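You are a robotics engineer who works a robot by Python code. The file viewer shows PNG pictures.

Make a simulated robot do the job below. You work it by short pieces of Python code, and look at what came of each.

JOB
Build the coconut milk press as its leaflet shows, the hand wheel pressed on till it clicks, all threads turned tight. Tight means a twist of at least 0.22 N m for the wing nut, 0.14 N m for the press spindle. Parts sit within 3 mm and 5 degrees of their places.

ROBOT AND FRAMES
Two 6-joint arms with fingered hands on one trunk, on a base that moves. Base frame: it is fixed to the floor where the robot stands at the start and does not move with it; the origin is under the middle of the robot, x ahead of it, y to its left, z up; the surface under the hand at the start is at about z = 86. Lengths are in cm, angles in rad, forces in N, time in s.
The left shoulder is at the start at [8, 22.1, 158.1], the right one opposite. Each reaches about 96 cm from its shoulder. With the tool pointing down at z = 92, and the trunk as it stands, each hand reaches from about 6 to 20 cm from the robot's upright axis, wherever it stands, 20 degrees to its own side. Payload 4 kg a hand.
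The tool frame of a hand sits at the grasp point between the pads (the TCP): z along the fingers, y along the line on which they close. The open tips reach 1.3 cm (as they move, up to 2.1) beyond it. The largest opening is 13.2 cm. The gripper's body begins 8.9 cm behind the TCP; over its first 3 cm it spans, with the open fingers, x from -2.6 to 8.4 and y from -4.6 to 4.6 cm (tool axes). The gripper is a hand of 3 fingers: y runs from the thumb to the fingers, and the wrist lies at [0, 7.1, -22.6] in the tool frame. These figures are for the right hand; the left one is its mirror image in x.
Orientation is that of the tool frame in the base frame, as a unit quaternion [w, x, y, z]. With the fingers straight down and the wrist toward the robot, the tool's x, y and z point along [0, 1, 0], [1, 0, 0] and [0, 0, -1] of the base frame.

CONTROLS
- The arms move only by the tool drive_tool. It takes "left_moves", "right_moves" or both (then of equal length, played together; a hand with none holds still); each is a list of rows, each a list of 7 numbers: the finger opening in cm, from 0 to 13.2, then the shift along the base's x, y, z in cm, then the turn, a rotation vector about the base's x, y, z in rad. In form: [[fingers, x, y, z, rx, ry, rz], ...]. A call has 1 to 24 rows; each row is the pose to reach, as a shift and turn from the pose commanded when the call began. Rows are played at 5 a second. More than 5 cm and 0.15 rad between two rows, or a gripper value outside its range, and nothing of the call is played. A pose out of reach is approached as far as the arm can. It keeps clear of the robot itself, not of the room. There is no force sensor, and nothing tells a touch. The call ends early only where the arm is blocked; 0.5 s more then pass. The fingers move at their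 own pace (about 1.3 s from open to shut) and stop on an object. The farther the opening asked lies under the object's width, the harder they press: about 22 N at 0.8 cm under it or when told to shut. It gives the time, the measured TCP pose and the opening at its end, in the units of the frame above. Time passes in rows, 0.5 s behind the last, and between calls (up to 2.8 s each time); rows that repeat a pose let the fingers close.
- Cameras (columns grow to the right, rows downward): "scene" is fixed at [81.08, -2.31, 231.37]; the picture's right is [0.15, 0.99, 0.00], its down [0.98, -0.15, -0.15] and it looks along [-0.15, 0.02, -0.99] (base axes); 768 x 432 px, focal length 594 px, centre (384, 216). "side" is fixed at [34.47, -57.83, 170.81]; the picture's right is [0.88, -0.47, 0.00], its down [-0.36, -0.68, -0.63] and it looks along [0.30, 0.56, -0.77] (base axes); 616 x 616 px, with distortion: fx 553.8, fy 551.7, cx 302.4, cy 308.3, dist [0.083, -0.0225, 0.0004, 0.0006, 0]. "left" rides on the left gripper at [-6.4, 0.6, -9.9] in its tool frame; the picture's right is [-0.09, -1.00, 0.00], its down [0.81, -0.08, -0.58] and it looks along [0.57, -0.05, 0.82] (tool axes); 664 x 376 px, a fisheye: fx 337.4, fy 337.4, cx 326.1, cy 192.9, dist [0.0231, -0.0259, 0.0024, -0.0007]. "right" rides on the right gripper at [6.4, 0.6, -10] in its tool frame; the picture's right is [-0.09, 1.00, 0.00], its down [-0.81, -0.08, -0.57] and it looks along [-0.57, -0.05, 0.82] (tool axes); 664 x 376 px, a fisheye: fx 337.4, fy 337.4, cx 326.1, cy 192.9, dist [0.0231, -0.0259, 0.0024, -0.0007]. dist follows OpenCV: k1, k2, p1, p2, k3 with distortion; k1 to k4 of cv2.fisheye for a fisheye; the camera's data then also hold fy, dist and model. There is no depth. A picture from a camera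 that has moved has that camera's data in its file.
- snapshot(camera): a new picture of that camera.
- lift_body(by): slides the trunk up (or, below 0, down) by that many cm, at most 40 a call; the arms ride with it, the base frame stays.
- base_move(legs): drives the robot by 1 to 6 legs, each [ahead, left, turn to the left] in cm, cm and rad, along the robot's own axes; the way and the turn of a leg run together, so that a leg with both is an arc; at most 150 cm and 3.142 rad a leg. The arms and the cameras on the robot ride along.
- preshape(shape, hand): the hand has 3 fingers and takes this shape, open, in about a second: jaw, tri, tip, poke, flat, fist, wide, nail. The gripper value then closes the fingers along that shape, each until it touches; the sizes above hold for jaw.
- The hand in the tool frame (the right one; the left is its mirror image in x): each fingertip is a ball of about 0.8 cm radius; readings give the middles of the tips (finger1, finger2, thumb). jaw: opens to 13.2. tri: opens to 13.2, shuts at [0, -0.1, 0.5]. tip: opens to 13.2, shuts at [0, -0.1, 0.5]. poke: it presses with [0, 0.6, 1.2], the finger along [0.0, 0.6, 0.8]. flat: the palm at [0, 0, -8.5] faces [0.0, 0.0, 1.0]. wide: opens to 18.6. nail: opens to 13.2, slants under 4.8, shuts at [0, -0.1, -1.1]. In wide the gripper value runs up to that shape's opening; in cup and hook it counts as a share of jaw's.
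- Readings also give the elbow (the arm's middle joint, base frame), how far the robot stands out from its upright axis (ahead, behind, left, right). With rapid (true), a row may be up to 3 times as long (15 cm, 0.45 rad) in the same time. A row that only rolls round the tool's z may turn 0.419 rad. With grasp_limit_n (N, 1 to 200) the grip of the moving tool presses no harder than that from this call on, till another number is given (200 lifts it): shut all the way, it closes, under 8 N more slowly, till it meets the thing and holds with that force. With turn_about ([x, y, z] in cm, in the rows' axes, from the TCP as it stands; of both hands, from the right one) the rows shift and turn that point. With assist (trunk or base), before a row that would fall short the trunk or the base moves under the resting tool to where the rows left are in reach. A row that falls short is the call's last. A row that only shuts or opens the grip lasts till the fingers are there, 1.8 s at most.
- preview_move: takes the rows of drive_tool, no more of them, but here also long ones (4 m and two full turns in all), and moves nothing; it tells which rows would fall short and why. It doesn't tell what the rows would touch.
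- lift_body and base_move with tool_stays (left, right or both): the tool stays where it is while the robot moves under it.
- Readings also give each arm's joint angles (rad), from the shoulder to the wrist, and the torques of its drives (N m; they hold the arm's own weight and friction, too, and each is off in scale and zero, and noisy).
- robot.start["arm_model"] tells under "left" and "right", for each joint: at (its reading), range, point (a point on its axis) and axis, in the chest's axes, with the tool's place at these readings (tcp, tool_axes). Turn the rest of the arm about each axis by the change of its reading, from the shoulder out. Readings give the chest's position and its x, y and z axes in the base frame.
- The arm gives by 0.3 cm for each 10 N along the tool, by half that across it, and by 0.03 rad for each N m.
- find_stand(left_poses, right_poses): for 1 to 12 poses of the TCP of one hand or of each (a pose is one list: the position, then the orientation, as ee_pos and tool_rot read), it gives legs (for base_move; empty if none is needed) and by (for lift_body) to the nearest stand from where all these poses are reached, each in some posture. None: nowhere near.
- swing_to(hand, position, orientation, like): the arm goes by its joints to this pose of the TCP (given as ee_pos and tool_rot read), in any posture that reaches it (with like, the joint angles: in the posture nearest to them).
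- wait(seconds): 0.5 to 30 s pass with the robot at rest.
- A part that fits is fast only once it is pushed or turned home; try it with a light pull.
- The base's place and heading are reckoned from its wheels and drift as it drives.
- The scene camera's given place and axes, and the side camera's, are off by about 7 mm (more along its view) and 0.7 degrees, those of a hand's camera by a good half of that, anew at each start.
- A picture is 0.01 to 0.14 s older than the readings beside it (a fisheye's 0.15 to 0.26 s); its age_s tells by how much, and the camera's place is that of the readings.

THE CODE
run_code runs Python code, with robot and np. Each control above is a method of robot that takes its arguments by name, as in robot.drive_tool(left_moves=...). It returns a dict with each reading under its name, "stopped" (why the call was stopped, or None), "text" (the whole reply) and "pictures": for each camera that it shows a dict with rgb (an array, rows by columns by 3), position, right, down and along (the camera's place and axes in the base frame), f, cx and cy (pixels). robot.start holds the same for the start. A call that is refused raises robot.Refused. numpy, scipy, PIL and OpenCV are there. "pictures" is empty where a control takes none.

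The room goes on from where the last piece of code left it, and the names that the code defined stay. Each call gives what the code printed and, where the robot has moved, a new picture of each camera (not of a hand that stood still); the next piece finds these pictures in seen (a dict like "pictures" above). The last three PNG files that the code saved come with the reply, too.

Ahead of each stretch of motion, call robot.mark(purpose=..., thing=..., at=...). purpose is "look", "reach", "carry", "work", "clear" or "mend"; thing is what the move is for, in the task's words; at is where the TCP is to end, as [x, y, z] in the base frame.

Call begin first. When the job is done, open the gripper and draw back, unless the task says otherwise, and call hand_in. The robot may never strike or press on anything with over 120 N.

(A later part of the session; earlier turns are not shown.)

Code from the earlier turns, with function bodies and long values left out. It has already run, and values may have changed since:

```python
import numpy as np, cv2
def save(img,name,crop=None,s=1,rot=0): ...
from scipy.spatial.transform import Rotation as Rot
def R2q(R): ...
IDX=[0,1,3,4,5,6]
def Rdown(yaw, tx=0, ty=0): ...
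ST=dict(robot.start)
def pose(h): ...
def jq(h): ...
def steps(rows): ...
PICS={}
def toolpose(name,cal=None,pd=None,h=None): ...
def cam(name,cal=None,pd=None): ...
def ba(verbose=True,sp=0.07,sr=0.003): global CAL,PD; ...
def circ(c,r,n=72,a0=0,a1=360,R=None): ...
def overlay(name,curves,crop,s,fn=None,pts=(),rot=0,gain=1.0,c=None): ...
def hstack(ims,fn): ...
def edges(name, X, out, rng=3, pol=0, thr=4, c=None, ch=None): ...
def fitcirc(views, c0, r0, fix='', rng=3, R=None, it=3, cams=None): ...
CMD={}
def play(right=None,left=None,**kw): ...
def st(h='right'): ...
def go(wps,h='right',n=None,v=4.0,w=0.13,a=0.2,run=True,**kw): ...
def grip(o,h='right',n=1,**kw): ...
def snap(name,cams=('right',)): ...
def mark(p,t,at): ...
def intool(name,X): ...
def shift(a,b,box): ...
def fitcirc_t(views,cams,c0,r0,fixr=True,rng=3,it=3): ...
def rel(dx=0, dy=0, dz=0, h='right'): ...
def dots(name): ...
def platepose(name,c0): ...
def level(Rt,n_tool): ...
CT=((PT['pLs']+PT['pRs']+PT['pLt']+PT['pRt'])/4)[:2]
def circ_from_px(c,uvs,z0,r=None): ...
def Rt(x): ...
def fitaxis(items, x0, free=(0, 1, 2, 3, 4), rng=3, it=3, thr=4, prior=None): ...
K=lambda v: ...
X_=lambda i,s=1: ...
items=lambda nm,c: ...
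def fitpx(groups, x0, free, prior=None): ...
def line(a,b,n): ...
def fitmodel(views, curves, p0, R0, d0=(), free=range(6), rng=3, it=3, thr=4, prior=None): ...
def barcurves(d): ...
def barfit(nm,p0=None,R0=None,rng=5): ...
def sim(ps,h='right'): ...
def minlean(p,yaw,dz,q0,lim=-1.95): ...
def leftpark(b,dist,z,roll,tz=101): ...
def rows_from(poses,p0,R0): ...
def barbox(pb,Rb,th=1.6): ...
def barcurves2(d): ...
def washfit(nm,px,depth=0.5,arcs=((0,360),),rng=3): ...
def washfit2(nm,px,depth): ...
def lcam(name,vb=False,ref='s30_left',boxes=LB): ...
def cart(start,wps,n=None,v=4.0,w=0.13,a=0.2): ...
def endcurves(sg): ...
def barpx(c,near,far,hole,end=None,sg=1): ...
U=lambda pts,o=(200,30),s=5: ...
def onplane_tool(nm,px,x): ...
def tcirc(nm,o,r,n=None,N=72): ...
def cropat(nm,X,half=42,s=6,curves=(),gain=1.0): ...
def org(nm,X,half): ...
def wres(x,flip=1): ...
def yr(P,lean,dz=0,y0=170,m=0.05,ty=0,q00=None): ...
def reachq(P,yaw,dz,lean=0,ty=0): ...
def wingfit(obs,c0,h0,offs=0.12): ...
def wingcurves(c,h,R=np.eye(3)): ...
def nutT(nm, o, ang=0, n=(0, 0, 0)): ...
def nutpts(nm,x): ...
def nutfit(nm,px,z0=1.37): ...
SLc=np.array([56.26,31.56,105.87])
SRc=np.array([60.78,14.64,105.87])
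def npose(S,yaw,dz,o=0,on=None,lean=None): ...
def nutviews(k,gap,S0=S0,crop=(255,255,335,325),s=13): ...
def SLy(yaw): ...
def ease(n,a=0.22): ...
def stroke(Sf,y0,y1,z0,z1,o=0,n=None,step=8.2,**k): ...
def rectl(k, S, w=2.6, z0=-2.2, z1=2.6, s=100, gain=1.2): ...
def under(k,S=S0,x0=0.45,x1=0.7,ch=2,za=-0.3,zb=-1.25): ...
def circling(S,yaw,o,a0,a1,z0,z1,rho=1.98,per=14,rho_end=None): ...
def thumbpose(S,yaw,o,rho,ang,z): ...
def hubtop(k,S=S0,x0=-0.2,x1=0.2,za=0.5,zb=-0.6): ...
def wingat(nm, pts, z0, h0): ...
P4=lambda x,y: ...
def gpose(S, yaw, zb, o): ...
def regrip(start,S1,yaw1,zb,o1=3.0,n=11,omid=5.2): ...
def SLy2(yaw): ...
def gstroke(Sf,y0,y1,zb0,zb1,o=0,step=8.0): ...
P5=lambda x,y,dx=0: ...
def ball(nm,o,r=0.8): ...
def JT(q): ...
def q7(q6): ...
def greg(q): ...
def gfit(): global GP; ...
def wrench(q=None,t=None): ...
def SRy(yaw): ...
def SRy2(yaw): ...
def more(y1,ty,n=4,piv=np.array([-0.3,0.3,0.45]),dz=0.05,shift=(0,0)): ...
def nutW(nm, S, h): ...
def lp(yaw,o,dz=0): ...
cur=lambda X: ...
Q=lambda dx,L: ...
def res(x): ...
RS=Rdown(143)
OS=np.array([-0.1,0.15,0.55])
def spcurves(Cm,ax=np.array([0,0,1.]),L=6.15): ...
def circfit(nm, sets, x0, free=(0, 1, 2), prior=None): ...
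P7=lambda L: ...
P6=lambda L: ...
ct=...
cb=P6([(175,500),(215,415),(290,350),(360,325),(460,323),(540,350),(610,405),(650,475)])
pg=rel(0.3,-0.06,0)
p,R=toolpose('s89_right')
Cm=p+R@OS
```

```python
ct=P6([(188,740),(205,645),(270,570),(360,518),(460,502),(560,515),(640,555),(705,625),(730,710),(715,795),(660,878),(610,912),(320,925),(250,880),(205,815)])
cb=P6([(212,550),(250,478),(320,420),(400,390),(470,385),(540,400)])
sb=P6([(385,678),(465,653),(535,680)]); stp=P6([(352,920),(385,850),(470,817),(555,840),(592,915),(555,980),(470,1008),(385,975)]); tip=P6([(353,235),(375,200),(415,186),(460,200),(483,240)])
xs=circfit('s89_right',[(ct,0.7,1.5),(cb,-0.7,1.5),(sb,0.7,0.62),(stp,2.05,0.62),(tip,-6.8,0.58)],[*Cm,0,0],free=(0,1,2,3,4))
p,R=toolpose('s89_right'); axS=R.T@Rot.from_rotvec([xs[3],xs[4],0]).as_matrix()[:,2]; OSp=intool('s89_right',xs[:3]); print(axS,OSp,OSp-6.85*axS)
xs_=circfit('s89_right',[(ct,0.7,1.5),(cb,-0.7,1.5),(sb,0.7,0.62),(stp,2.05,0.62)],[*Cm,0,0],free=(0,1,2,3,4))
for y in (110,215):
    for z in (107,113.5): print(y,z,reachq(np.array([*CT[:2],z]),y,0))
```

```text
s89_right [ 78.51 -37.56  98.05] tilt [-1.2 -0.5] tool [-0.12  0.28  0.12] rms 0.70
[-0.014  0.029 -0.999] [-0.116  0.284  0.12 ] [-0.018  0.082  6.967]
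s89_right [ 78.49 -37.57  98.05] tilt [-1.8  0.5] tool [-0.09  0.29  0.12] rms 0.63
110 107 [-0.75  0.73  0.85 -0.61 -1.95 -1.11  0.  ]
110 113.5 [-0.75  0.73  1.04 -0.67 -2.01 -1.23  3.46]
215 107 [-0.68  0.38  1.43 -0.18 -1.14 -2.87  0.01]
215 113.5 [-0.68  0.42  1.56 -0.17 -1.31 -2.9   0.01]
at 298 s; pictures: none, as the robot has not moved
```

```python
OSp=np.array([-0.11,0.27,0.2]); TIP=OSp-6.85*axS
CTc=np.array([58.52,23.10,105.1])
def CTy(yaw): return CTc+np.array([0.12,0.075,0])*np.clip((yaw-165)/50,0,1.1)
def spose(yaw,h,o=0,tx=-1.7,ty=-0.5,d=(0,0)):   # h: height of the collar's underside over the flange
    R=Rdown(yaw,tx,ty); return (CTy(yaw)+[d[0],d[1],h+0.7]-R@OSp,R,o)
print(Rdown(215,-1.7,-0.5)@axS,Rdown(215,-1.7,0.5)@axS)
p=CMD['right'][0].copy()
wps=[(p+[-1,3,5],Rdown(146),0),(np.array([69,-8,113.5]),Rdown(175,-1),0),(np.array([61.5,13,117]),Rdown(202,-1.5),0),(np.array([59,22,116]),Rdown(214,-1.7,-0.5),0),spose(215,6.15+1.2)+(0.5,)]
ps=go(wps,run=False); print(len(ps)); print(sim(ps)[::3].round(2),sim(ps)[-1].round(2)); print(np.array([x[0] for x in ps]).round(1).T)
```

```text
[-0.003  0.005  1.   ] [-0.013  0.019  1.   ]
24
[[ 0.43  0.48  1.05 -0.33 -0.9  -2.62  0.  ]
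 [ 0.37  0.39  1.34 -0.27 -1.09 -2.72  0.  ]
 [ 0.22  0.3   1.61 -0.23 -1.26 -2.81  0.  ]
 [ 0.02  0.25  1.78 -0.23 -1.39 -2.81  0.  ]
 [-0.19  0.25  1.86 -0.23 -1.47 -2.82  0.  ]
 [-0.39  0.3   1.86 -0.22 -1.52 -2.85  0.  ]
 [-0.58  0.39  1.73 -0.19 -1.48 -2.87  0.  ]
 [-0.67  0.45  1.57 -0.15 -1.37 -2.9   0.  ]] [-0.67  0.44  1.54 -0.15 -1.33 -2.9   0.  ]
[[ 78.5  78.2  77.8  77.1  76.3  75.3  74.3  73.2  72.1  71.   69.8  68.7  67.5  66.3  65.   63.8  62.6  61.5  60.3  59.3  59.   58.9  58.9  58.9]
 [-37.4 -36.6 -35.3 -33.3 -30.7 -27.7 -24.4 -21.  -17.5 -13.9 -10.5  -7.1  -3.8  -0.5   2.8   6.2   9.5  12.9  16.9  20.6  22.3  22.9  23.2  23.2]
 [ 98.9 100.4 102.4 104.2 105.9 107.4 108.8 110.  111.1 112.1 112.9 113.7 114.5 115.2 115.9 116.5 116.9 117.  116.8 116.4 115.8 114.8 113.9 113.3]]
at 298 s; pictures: none, as the robot has not moved
```

```python
mark('carry','press spindle',ps[-1][0])
r=go(wps); print(ST['right_fingertips'],wrench())
```

```text
t 303.4 right [ 59.09  23.06 113.48] yaw -145.3 err [ 0.16 -0.18  0.14] [ 1.  7. -6.] open 2.2 q [-0.66  0.44  1.55 -0.15 -1.34 -2.9 ] chest 158.18
[[1.21, 1.77, 0.42], [-1.32, 1.94, 0.48], [0.0, -1.87, 0.34]] F [-0.4 -0.3  2.9] twist(cw) 0.05
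at 303 s; pictures: scene, right, side
```

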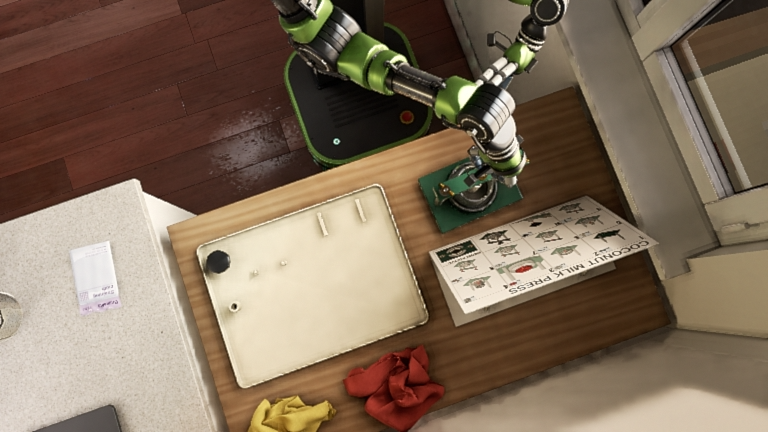

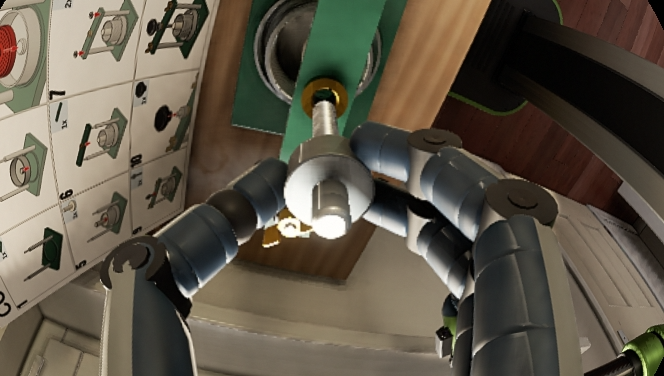

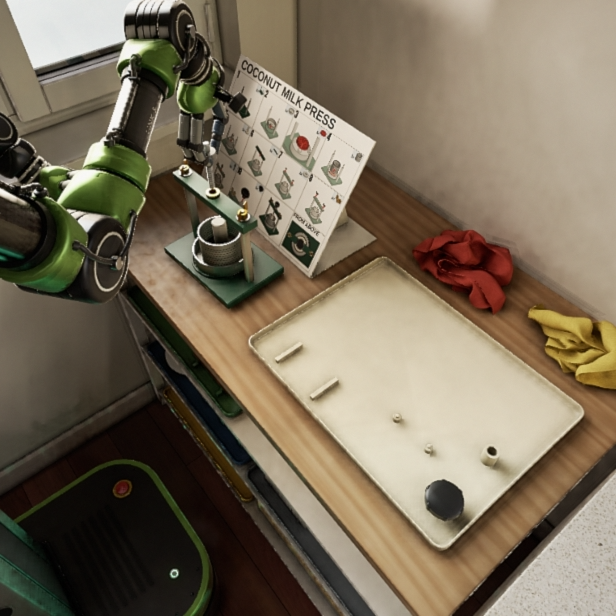

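```python
snap('s90',['right','left','side'])
S2=np.array([CT[0],CT[1],105.2])
p,R=toolpose('s90_right'); Cm=p+R@OSp; ax=R@axS; F_=Cm-(6.85+1.2)*ax
overlay('s90_right',spcurves(Cm,ax)[::3]+[circ(F_,1.3),circ(F_,0.76)],(280,60,380,170),9,'a.png'); print(Cm,F_)
rectl('s90',S2,w=3.2,z0=-1.6,z1=9.4,s=90,gain=1.1)[0].save('b.png')
```

```text
[ 58.798  22.995 113.291] [ 58.769  22.969 105.241]
at 303 s; pictures: a.png, b.png
```

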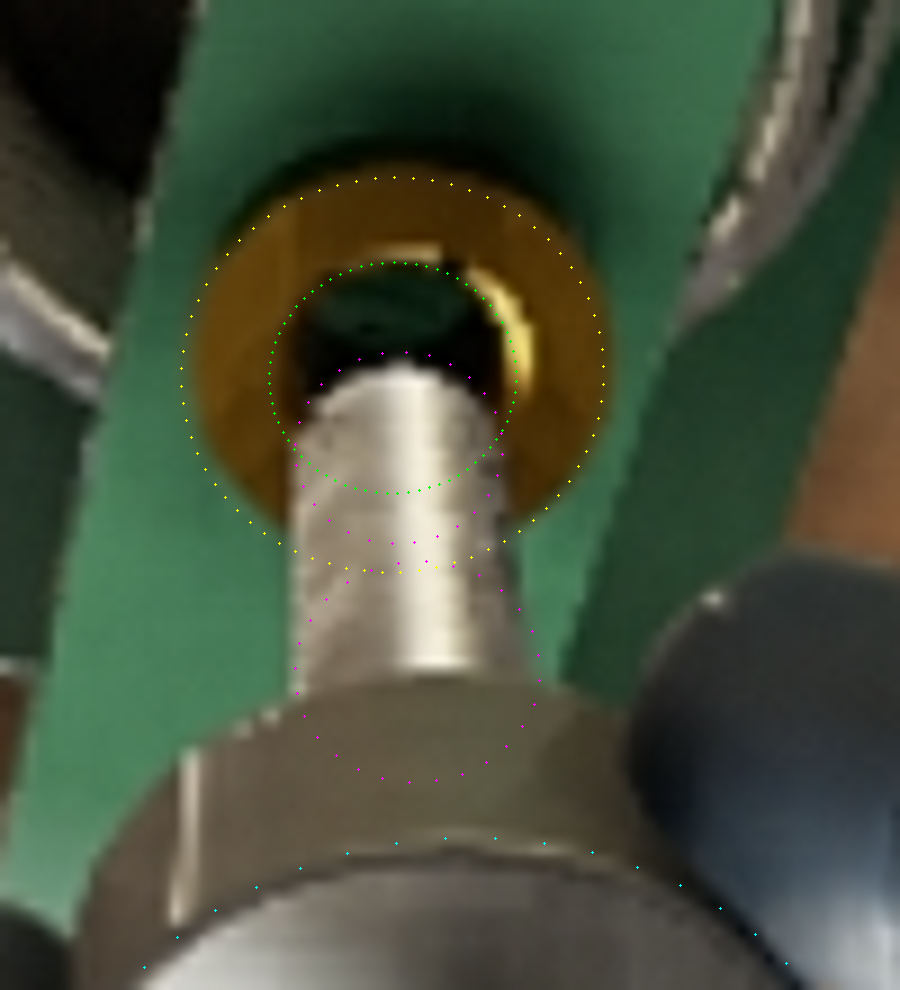

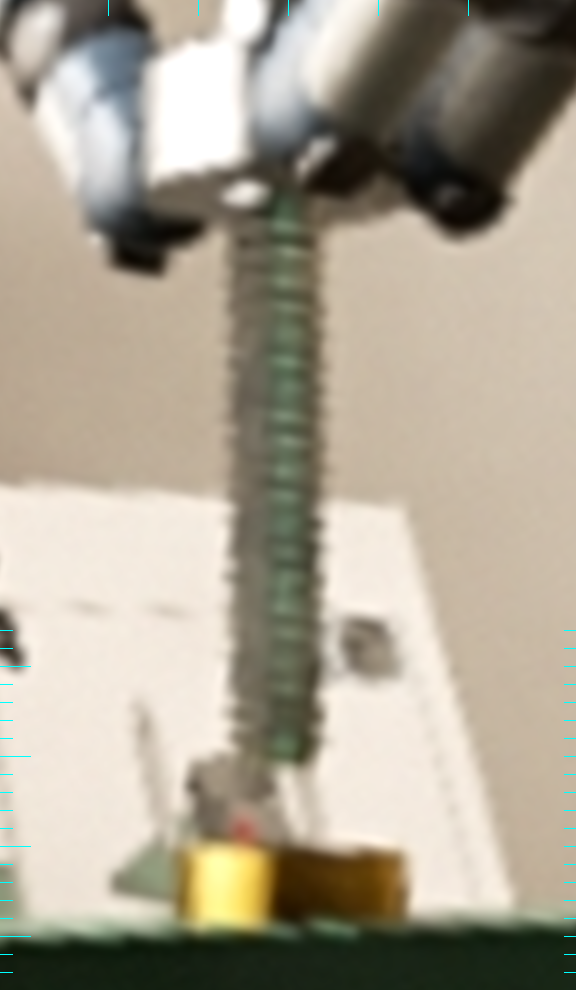

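```python
DC=np.array([0.07,-0.21])
HOFF=0.2   # commanded height minus true height of the collar's underside
ps=[spose(215,7.1,d=DC),spose(215,6.75,d=DC),spose(215,6.35,d=DC),spose(215,5.95,d=DC),spose(215,5.65,d=DC)]
mark('carry','press spindle',spose(215,1.4,d=DC)[0])
r=play(right=ps); st(); print(ST['right_fingertips'],wrench())
```

```text
t 304.9 right [ 58.94  22.98 111.76] yaw -145.3 err [-0.06 -0.05  0.12] [ 2.  4. -5.] open 2.2 q [-0.66  0.42  1.53 -0.15 -1.3  -2.9 ] chest 158.18
[[1.21, 1.77, 0.42], [-1.32, 1.94, 0.48], [0.0, -1.87, 0.34]] F [0.1 0.  1.4] twist(cw) -0.04
at 305 s; pictures: scene, right, side
```

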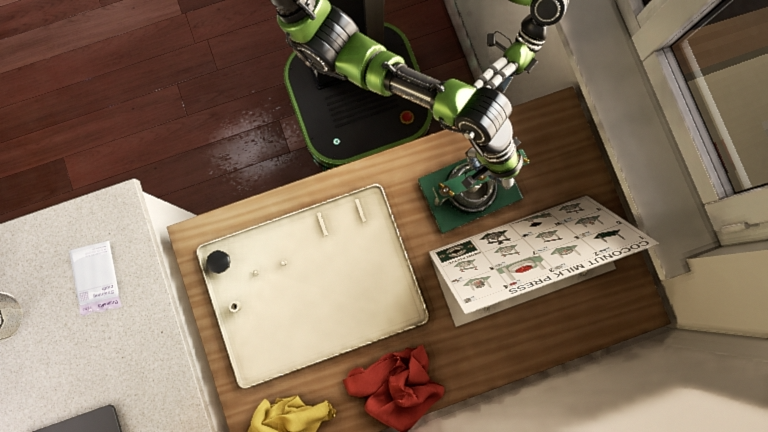

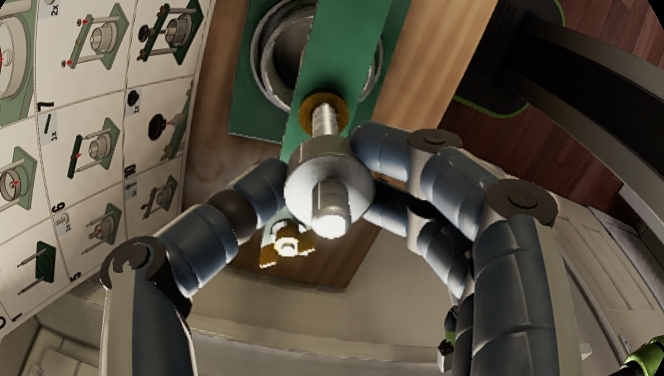

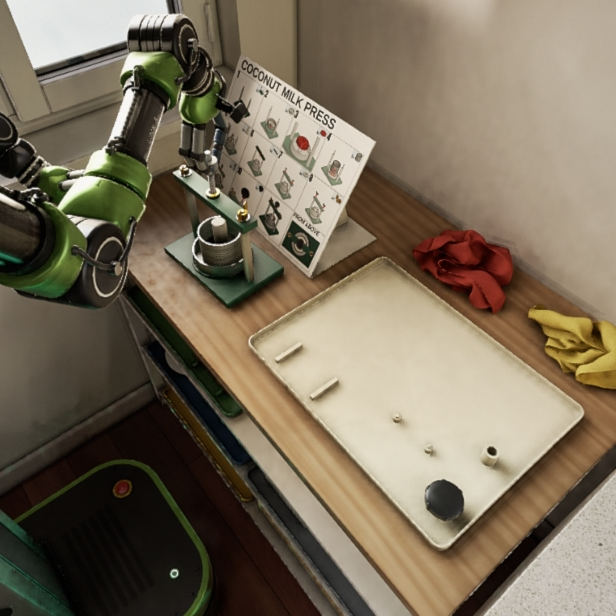

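```python
snap('s91',['right','left'])
def spviews(k,h,z1=9.4):
    p,R=toolpose(k+'_right'); Cm=p+R@OSp; ax=R@axS; F_=Cm-(0.7+h)*ax
    overlay(k+'_right',spcurves(Cm,ax)[:2]+[circ(F_,1.3),circ(F_,0.76)],(270,70,390,240),6,'a.png')
    rectl(k,S2,w=3.2,z0=-7.6,z1=z1,s=65,gain=1.1)[0].save('b.png')
spviews('s91',5.45)
```

```text
at 305 s; pictures: a.png, b.png
```

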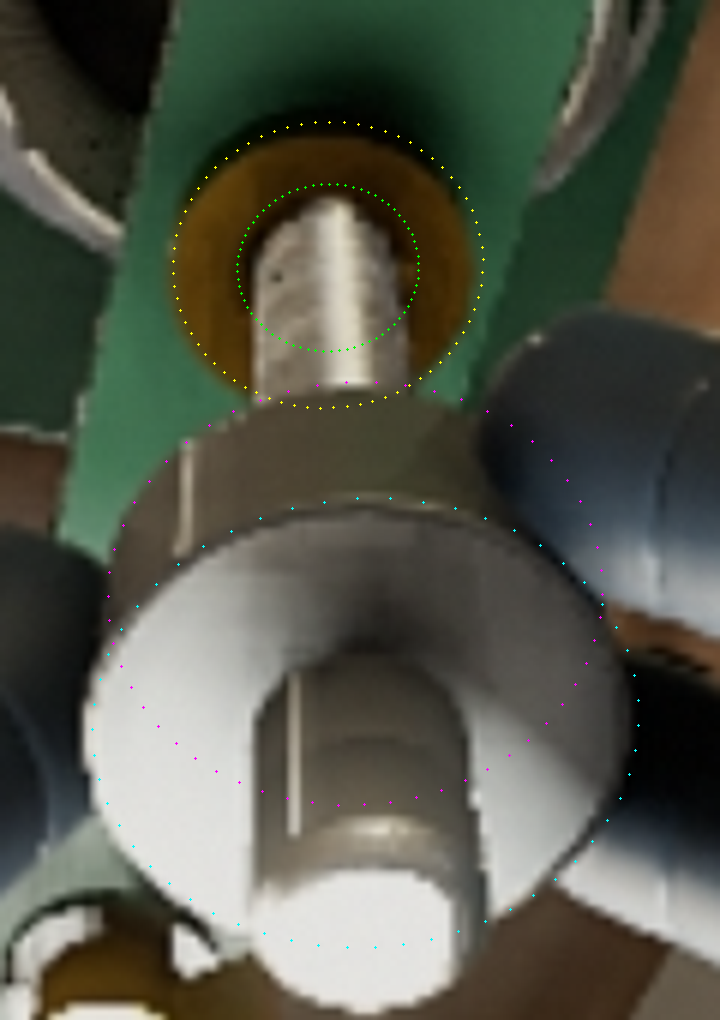

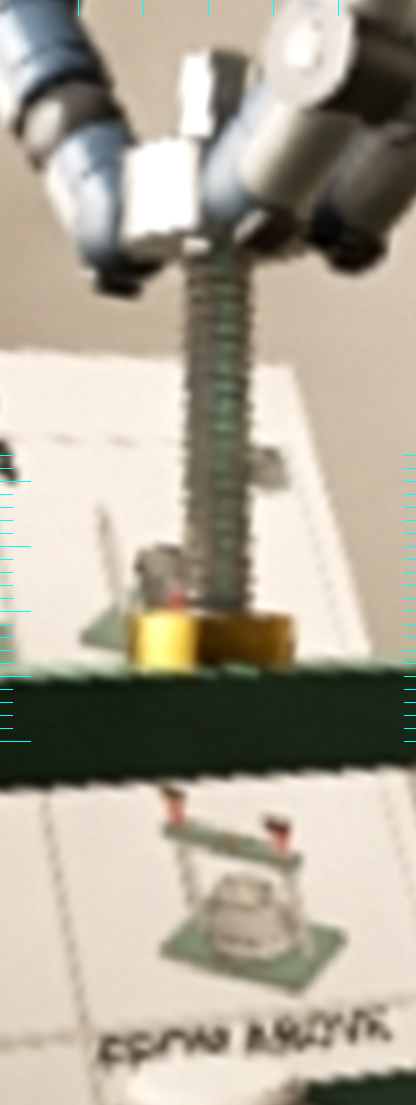

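```python
DC=np.array([0.04,-0.14])
r=play(right=[spose(215,h,d=DC) for h in (5.3,4.8,4.3,3.9)]); st(); print(ST['right_fingertips'],wrench())
```

```text
t 306.0 right [ 58.93  23.11 109.88] yaw -145.3 err [-0.04  0.01 -0.01] [ 2.  4. -5.] open 2.21 q [-0.66  0.41  1.49 -0.15 -1.25 -2.89] chest 158.18
[[1.21, 1.77, 0.42], [-1.32, 1.94, 0.48], [0.0, -1.87, 0.34]] F [0.2 0.1 1.5] twist(cw) 0.03
at 306 s; pictures: scene, right, side
```

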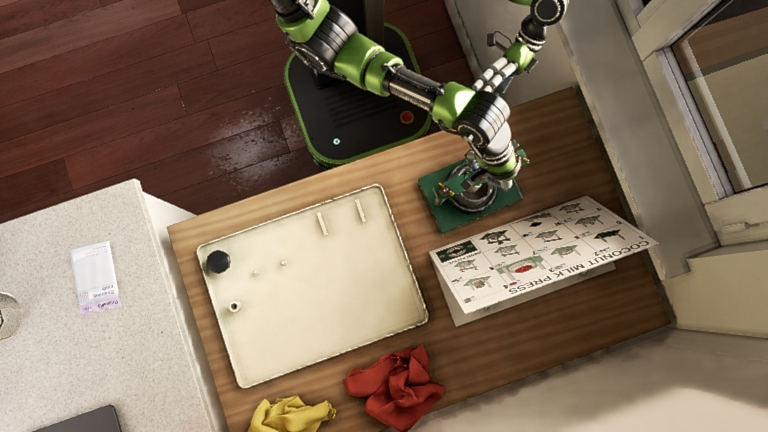

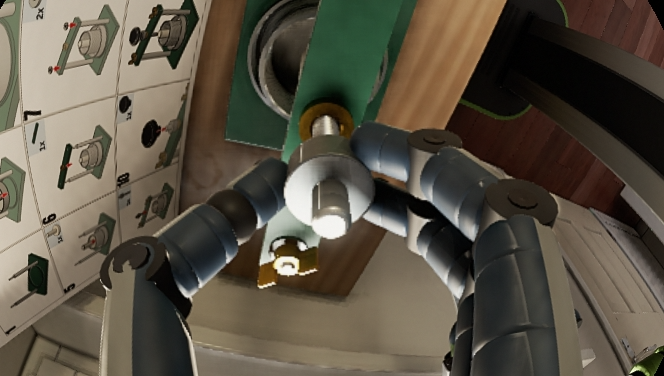

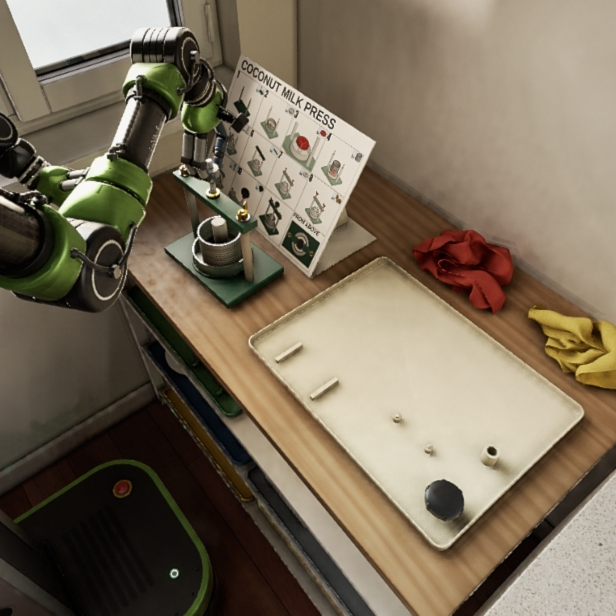

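```python
def wvec():
    q=jq('right'); t=np.array(ST['right_joint torques'])[IDX]; d=t-greg(q)@GP; J=JT(q); sg=np.array([1.0,0.9,0.6,0.09,0.09,0.07]); A=np.vstack([J/sg[:,None],np.diag([0,0,0,1/0.1,1/0.1,0])])
    return np.linalg.lstsq(A,np.r_[d/sg,np.zeros(6)],rcond=None)[0]
h=3.9
for h1 in (2.7,1.9,1.3,0.9,0.55):
    n=int(np.ceil((h-h1)/0.45)); r=play(right=[spose(215,h+(h1-h)*(i+1)/n,d=DC) for i in range(n)]); h=h1
    w=wvec(); print(h,w.round(1),(pose('right')[0]-CMD['right'][0]).round(2))
    if w[2]<-1.5: break
```

```text
2.7 [0.2 0.1 1.9 0.  0.  0.1] [ 0.08 -0.05  0.05]
1.9 [ 0.1 -0.4  0.9  0.   0.  -0. ] [-0.01 -0.12  0.03]
1.3 [ 0.8 -1.3  2.6  0.   0.  -0. ] [-0.04 -0.06  0.05]
0.9 [ 1.4 -1.6 -2.6 -0.  -0.   0. ] [-0.03 -0.06  0.42]
at 309 s; pictures: scene, right, side
```

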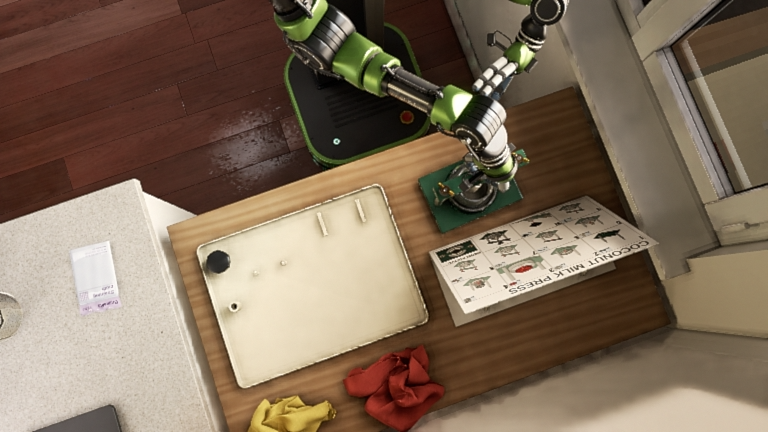

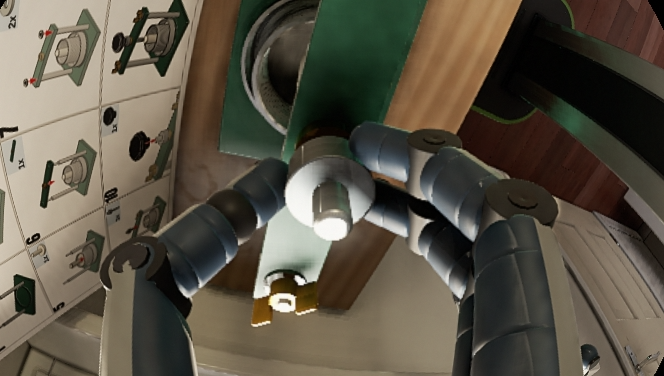

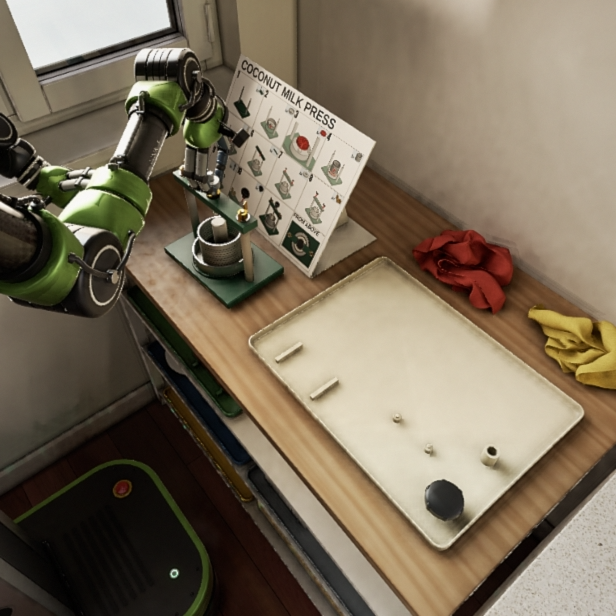

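```python
snap('s92',['right','left']); spviews('s92',h,z1=5.5)
rectl('s92',S2,w=3.2,z0=-1.4,z1=4.8,s=140,gain=1.0)[0].save('c.png')
```

```text
at 309 s; pictures: a.png, b.png, c.png
```

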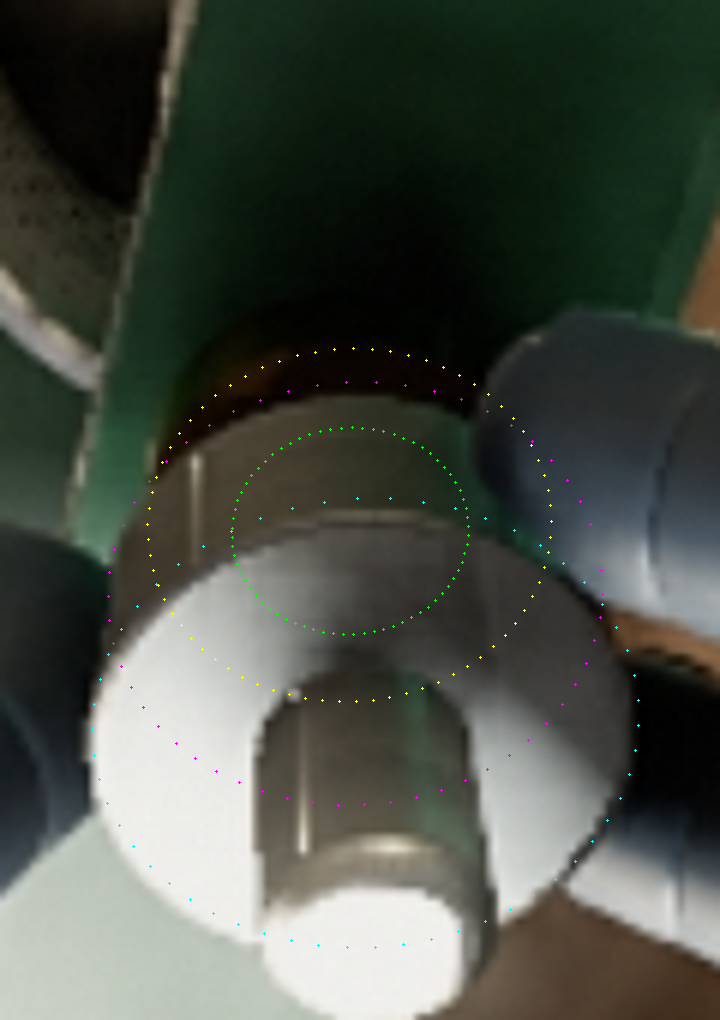

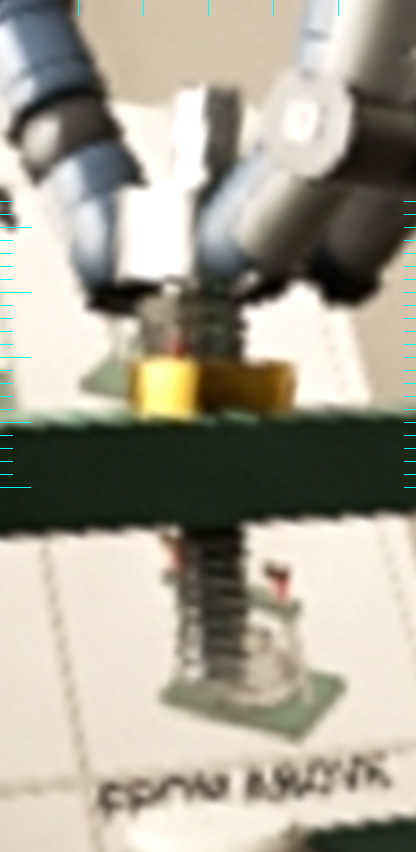

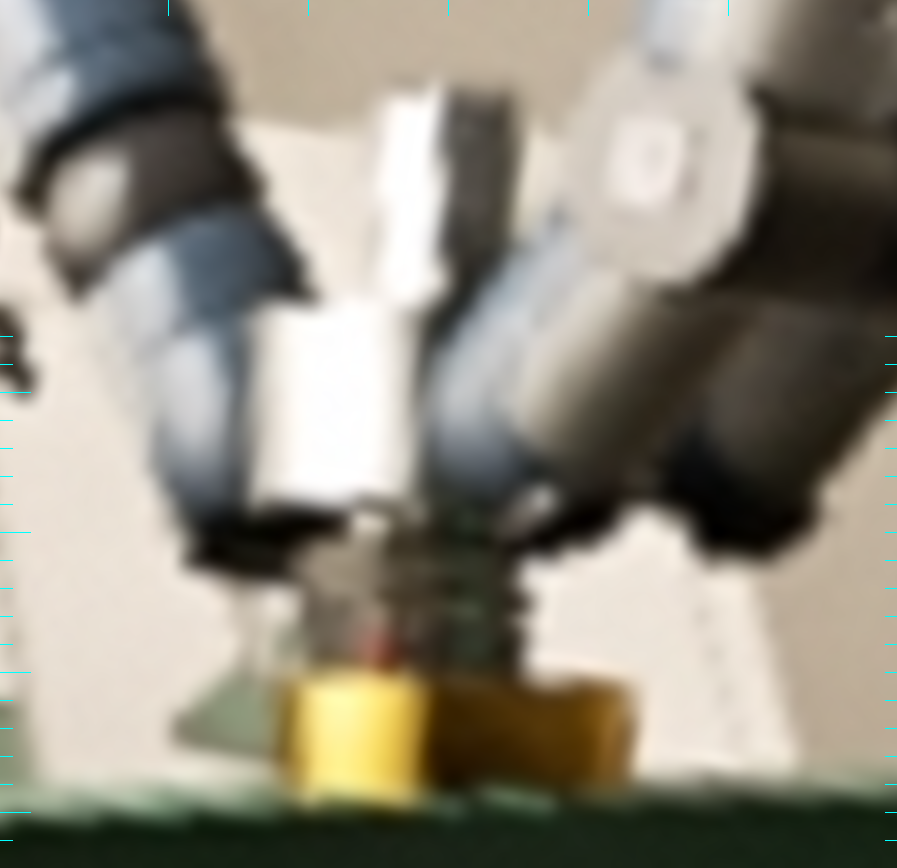

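```python
def sstroke(y0,y1,h0,h1,o=0,step=8.2,d0=(0,0),d1=(0,0),**k):
    n=2
    while np.abs(np.diff(np.r_[0,ease(n)])).max()*abs(y1-y0)>step: n+=1
    return [spose(y0+(y1-y0)*f,h0+(h1-h0)*f,o,d=np.array(d0)+(np.array(d1)-np.array(d0))*min(1,2*f),**k) for f in ease(n)]
ps=sstroke(215,111,0.9,0.83,d0=DC,d1=(0,-0.03)); print(sim(ps)[-1].round(2))
mark('work','press spindle',ps[-1][0])
r=play(right=ps+[spose(111,1.15,d=(0,-0.03)),spose(111,1.45,d=(0,-0.03))]); st(); print(r['stopped'],wrench(),ST['right_fingertips'])
```

```text
[-0.74  0.68  0.96 -0.6  -1.95 -1.15  0.  ]
t 313.1 right [ 58.73  22.8  107.34] yaw 110.9 err [ 0.22  0.03 -0.1 ] [ 1.  1. -2.] open 2.22 q [-0.74  0.67  0.99 -0.61 -1.97 -1.16] chest 158.15
None F [-0.6 -1.4  6.2] twist(cw) -0.07 [[1.23, 1.7, 0.29], [-1.23, 1.91, 0.43], [0.05, -1.77, 0.41]]
at 313 s; pictures: scene, right, side
```

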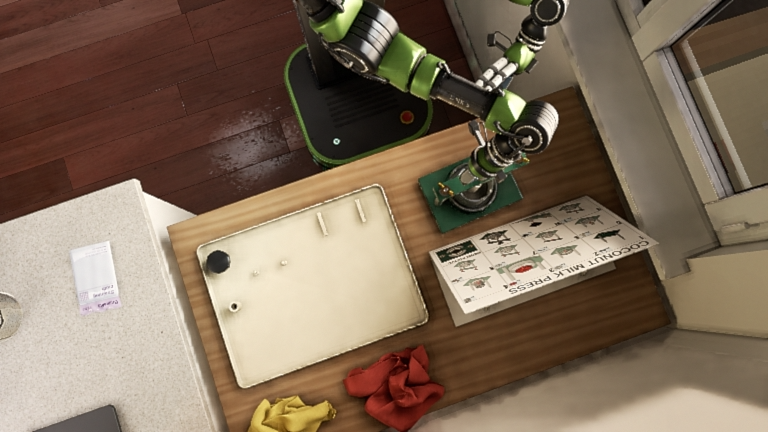

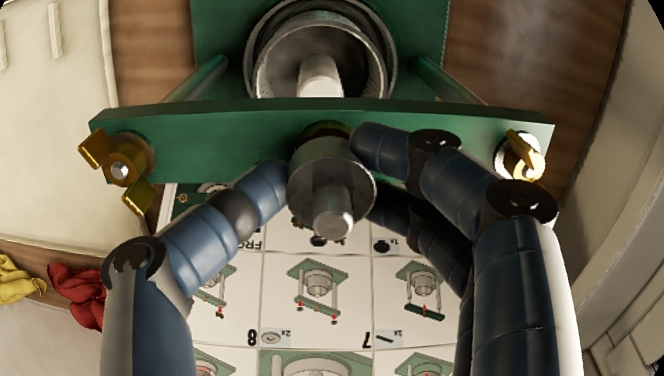

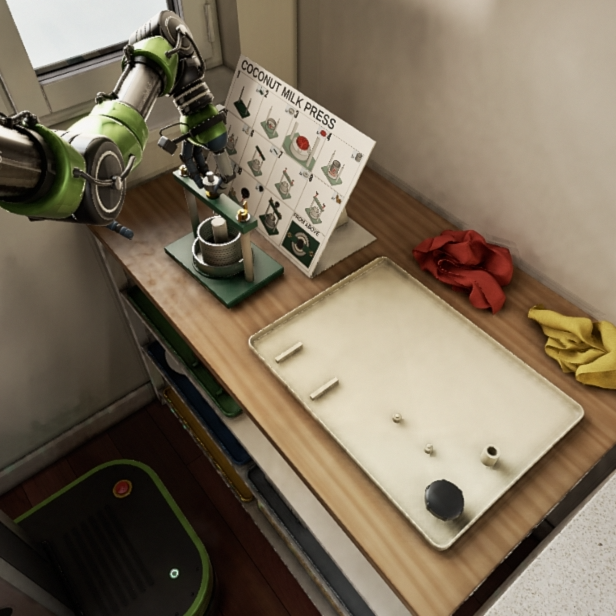

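```python
snap('s93',['right','left'])
hstack([rectl(k,S2,w=3.0,z0=-1.4,z1=4.8,s=130,gain=1.0)[0] for k in ['s92','s93']],'c.png')
def stubtop(k,x0=0.1,x1=0.35,za=4.8,zb=2.4):
    I,o,xs,zs=rectl(k,S2,w=1,z0=2,z1=5); m=(xs>x0)&(xs<x1); b=o[:,m].mean((1,2)); sel=(zs<za)&(zs>zb); gr=-np.gradient(b)[sel]; z=zs[sel]; i=gr.argmax(); w=np.clip(gr-0.4*gr[i],0,None)*(abs(z-z[i])<0.2)
    return round(float((w*z).sum()/w.sum()),3)
print([stubtop(k) for k in ['s92','s93']])
p,R=toolpose('s93_right'); overlay('s93_right',spcurves(p+R@OSp,R@axS)[:2],(270,100,390,250),6,'a.png')
```

```text
[4.13, 4.119]
at 313 s; pictures: c.png, a.png
```

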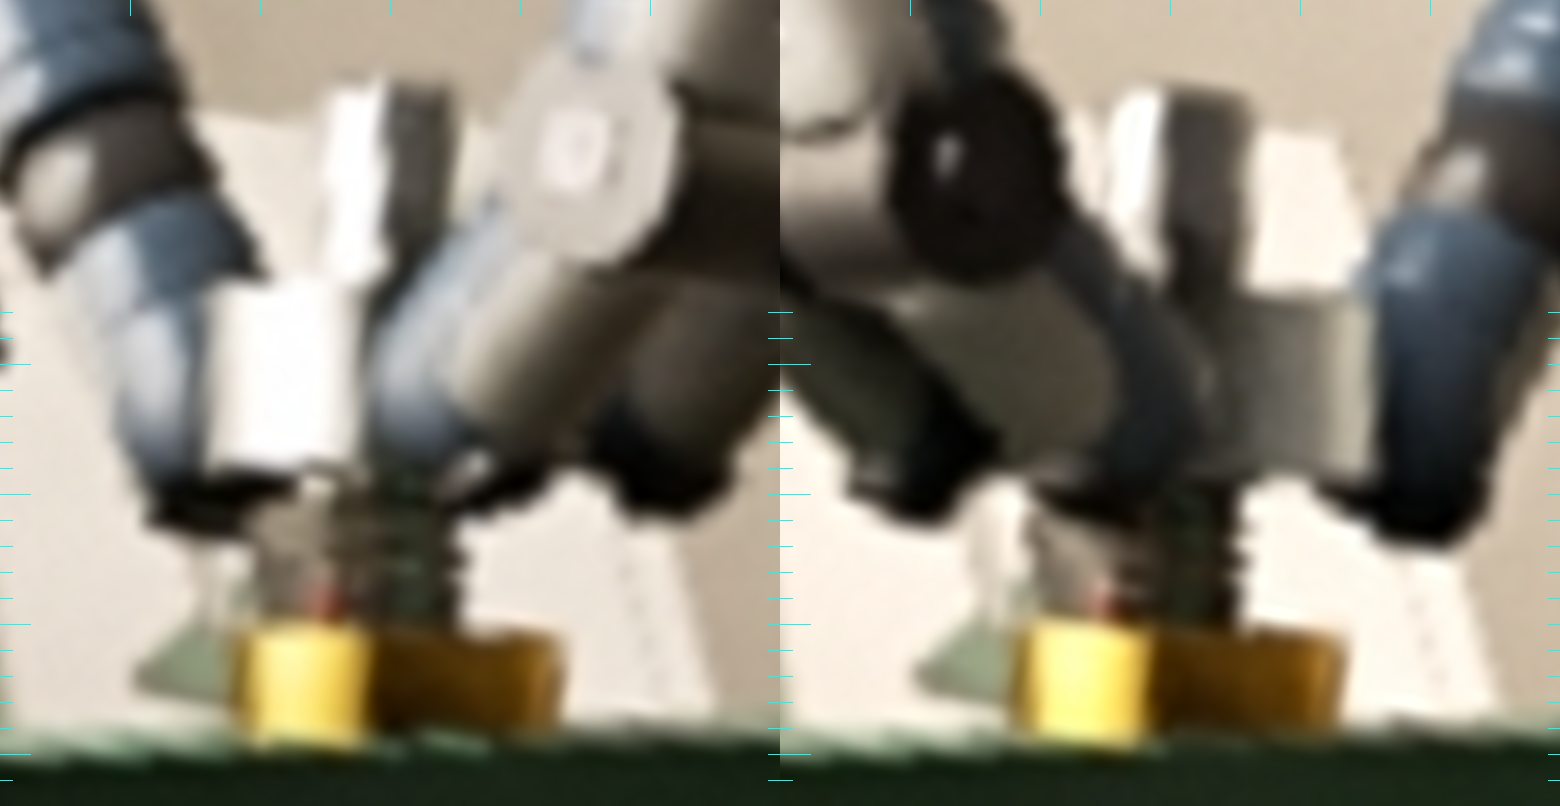

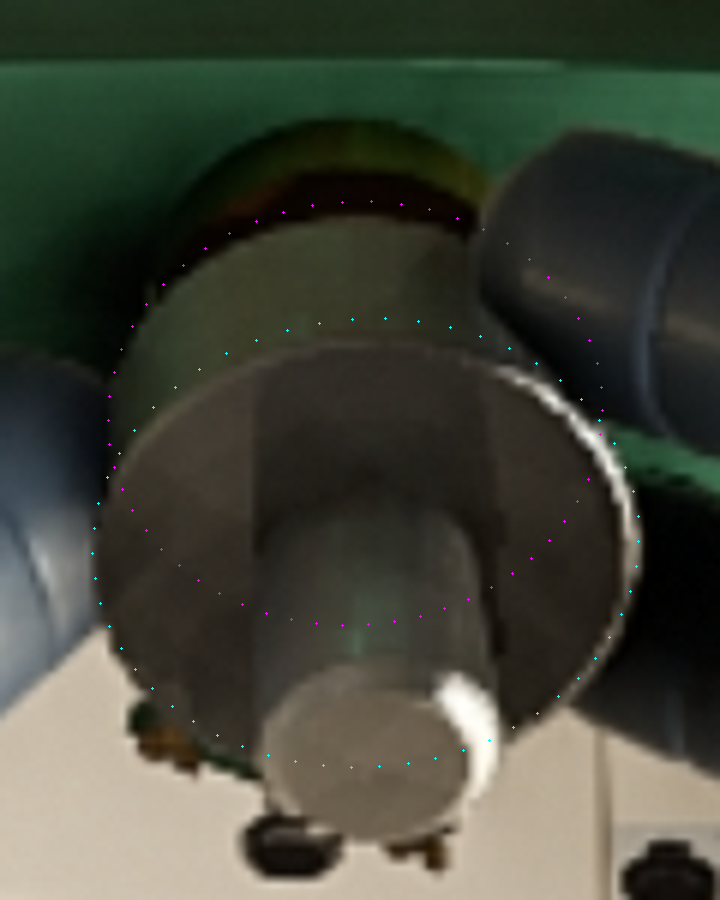

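```python
YC=203; OC=7.0; CTk=CTy(195)+[0.0,-0.04,0]; ZB=106.8; RHO=1.72
p0,R0=CMD['right'][0].copy(),CMD['right'][1].copy()
end=thumbpose(CTk,YC,OC,RHO+0.35,23,ZB)
back=[(p0+[0,0,-0.15],R0,4.4)]
for f in ease(12,0.2):
    yaw=111+(YC-111)*f; o=np.interp(f,[0,0.35,0.7,1],[4.6,5.2,OC,OC]); g=np.clip((f-0.55)/0.45,0,1)
    rho=(o/2+0.97)*(1-g)+(RHO+0.35)*g+0.15*(1-g)
    P,R,_=thumbpose(CTk,yaw,o,rho,yaw-180,p0[2]-0.15-0.36+(ZB-(p0[2]-0.15-0.36))*f); back.append((P,R,o))
orb=circling(CTk,YC,OC,23,23-330,ZB,ZB-0.35,rho=RHO,per=12)
ps=back+orb; q=sim(ps); print(len(ps),q.min(0).round(2),q.max(0).round(2),steps(rows_from(ps,p0,R0)))
tl=np.array([[41.1,23.8,111.7],[42.9,25.3,112.1]])
print('knuckles to left tips',min(np.linalg.norm(p+R@[x,7.0,z]-t) for p,R,o in ps for x in (1.2,-1.2) for z in (-3,-5,-7) for t in tl))
print('tips to nuts',min(np.linalg.norm((p+R@[x,y,0]-S)[:2]) for p,R,o in ps for x,y in ((1.2,o/2+.8),(-1.2,o/2+.8),(0,-o/2-.9)) for S in (SLc,SRc)))
```

```text
24 [-0.79  0.23  0.95 -0.7  -1.97 -2.64  0.  ] [-0.71  0.69  1.66 -0.33 -1.25 -1.16  0.01] (np.float64(1.04), np.float64(0.156))
knuckles to left tips 5.6084183214019
tips to nuts 5.365460142883624
at 313 s; pictures: none, as the robot has not moved
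```

```python
back=[(p0+[0,0,-0.15],R0,4.4)]
for f in ease(13,0.2):
    yaw=111+(YC-111)*f; o=np.interp(f,[0,0.35,0.7,1],[4.6,5.2,OC,OC]); g=np.clip((f-0.55)/0.45,0,1)
    rho=(o/2+0.97+0.15)*(1-g)+(RHO+0.2)*g
    P,R,_=thumbpose(CTk,yaw,o,rho,yaw-180,p0[2]-0.51+(ZB-(p0[2]-0.51))*f); back.append((P,R,o))
orb=circling(CTk,YC,OC,23,23-330,ZB,ZB-0.3,rho=RHO,per=10.9)
ps=back+orb; print(len(ps),steps(rows_from(ps,p0,R0)))
mark('work','press spindle',ps[-1][0])
r=play(right=ps); st(); print(r['stopped'],wrench(),ST['right_fingertips'])
```

```text
24 (np.float64(1.05), np.float64(0.144))
t 318.5 right [ 55.56  22.47 107.  ] yaw -157.2 err [ 0.05 -0.26  0.14] [-5.  3. -3.] open 7.64 q [-0.74  0.33  1.52 -0.36 -1.25 -2.59] chest 158.07
None F [-3.  -1.2  1.7] twist(cw) 0.03 [[1.27, 4.3, 0.46], [-1.2, 4.24, 0.44], [-0.02, -5.08, 0.42]]
at 319 s; pictures: scene, right, side
```

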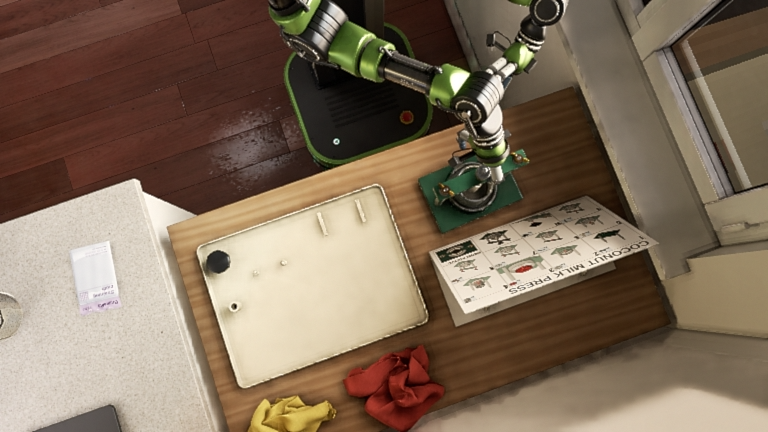

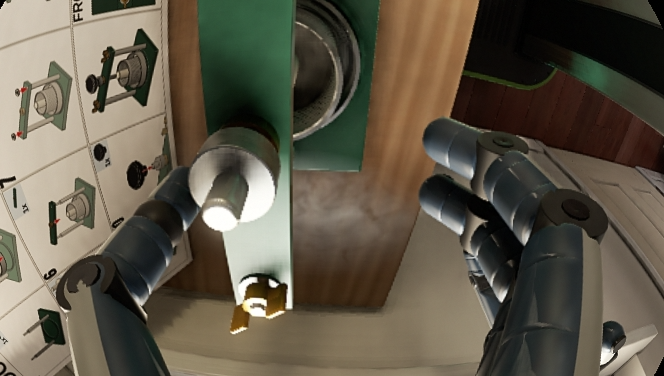

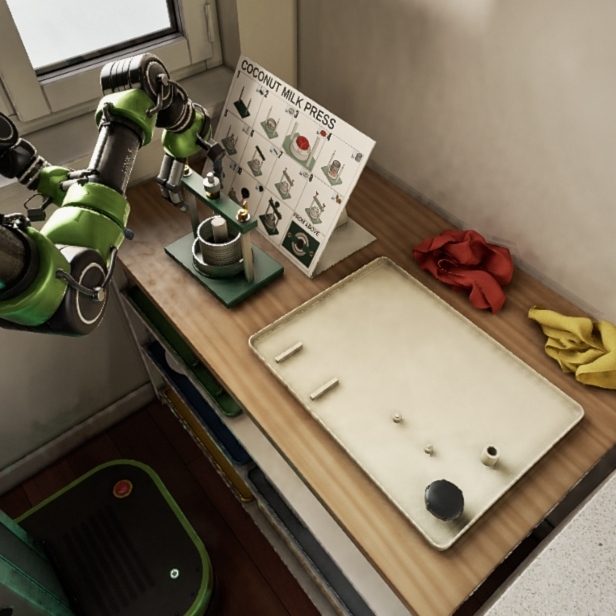

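```python
snap('s94',['right','left'])
hstack([rectl(k,S2,w=3.0,z0=-1.4,z1=4.8,s=130,gain=1.0)[0] for k in ['s93','s94']],'c.png')
print([stubtop(k) for k in ['s93','s94']])
save(PICS['s94_right']['rgb'],'a.png',(100,80,400,320),3.5)
```

```text
[4.119, 3.939]
at 319 s; pictures: c.png, a.png
```

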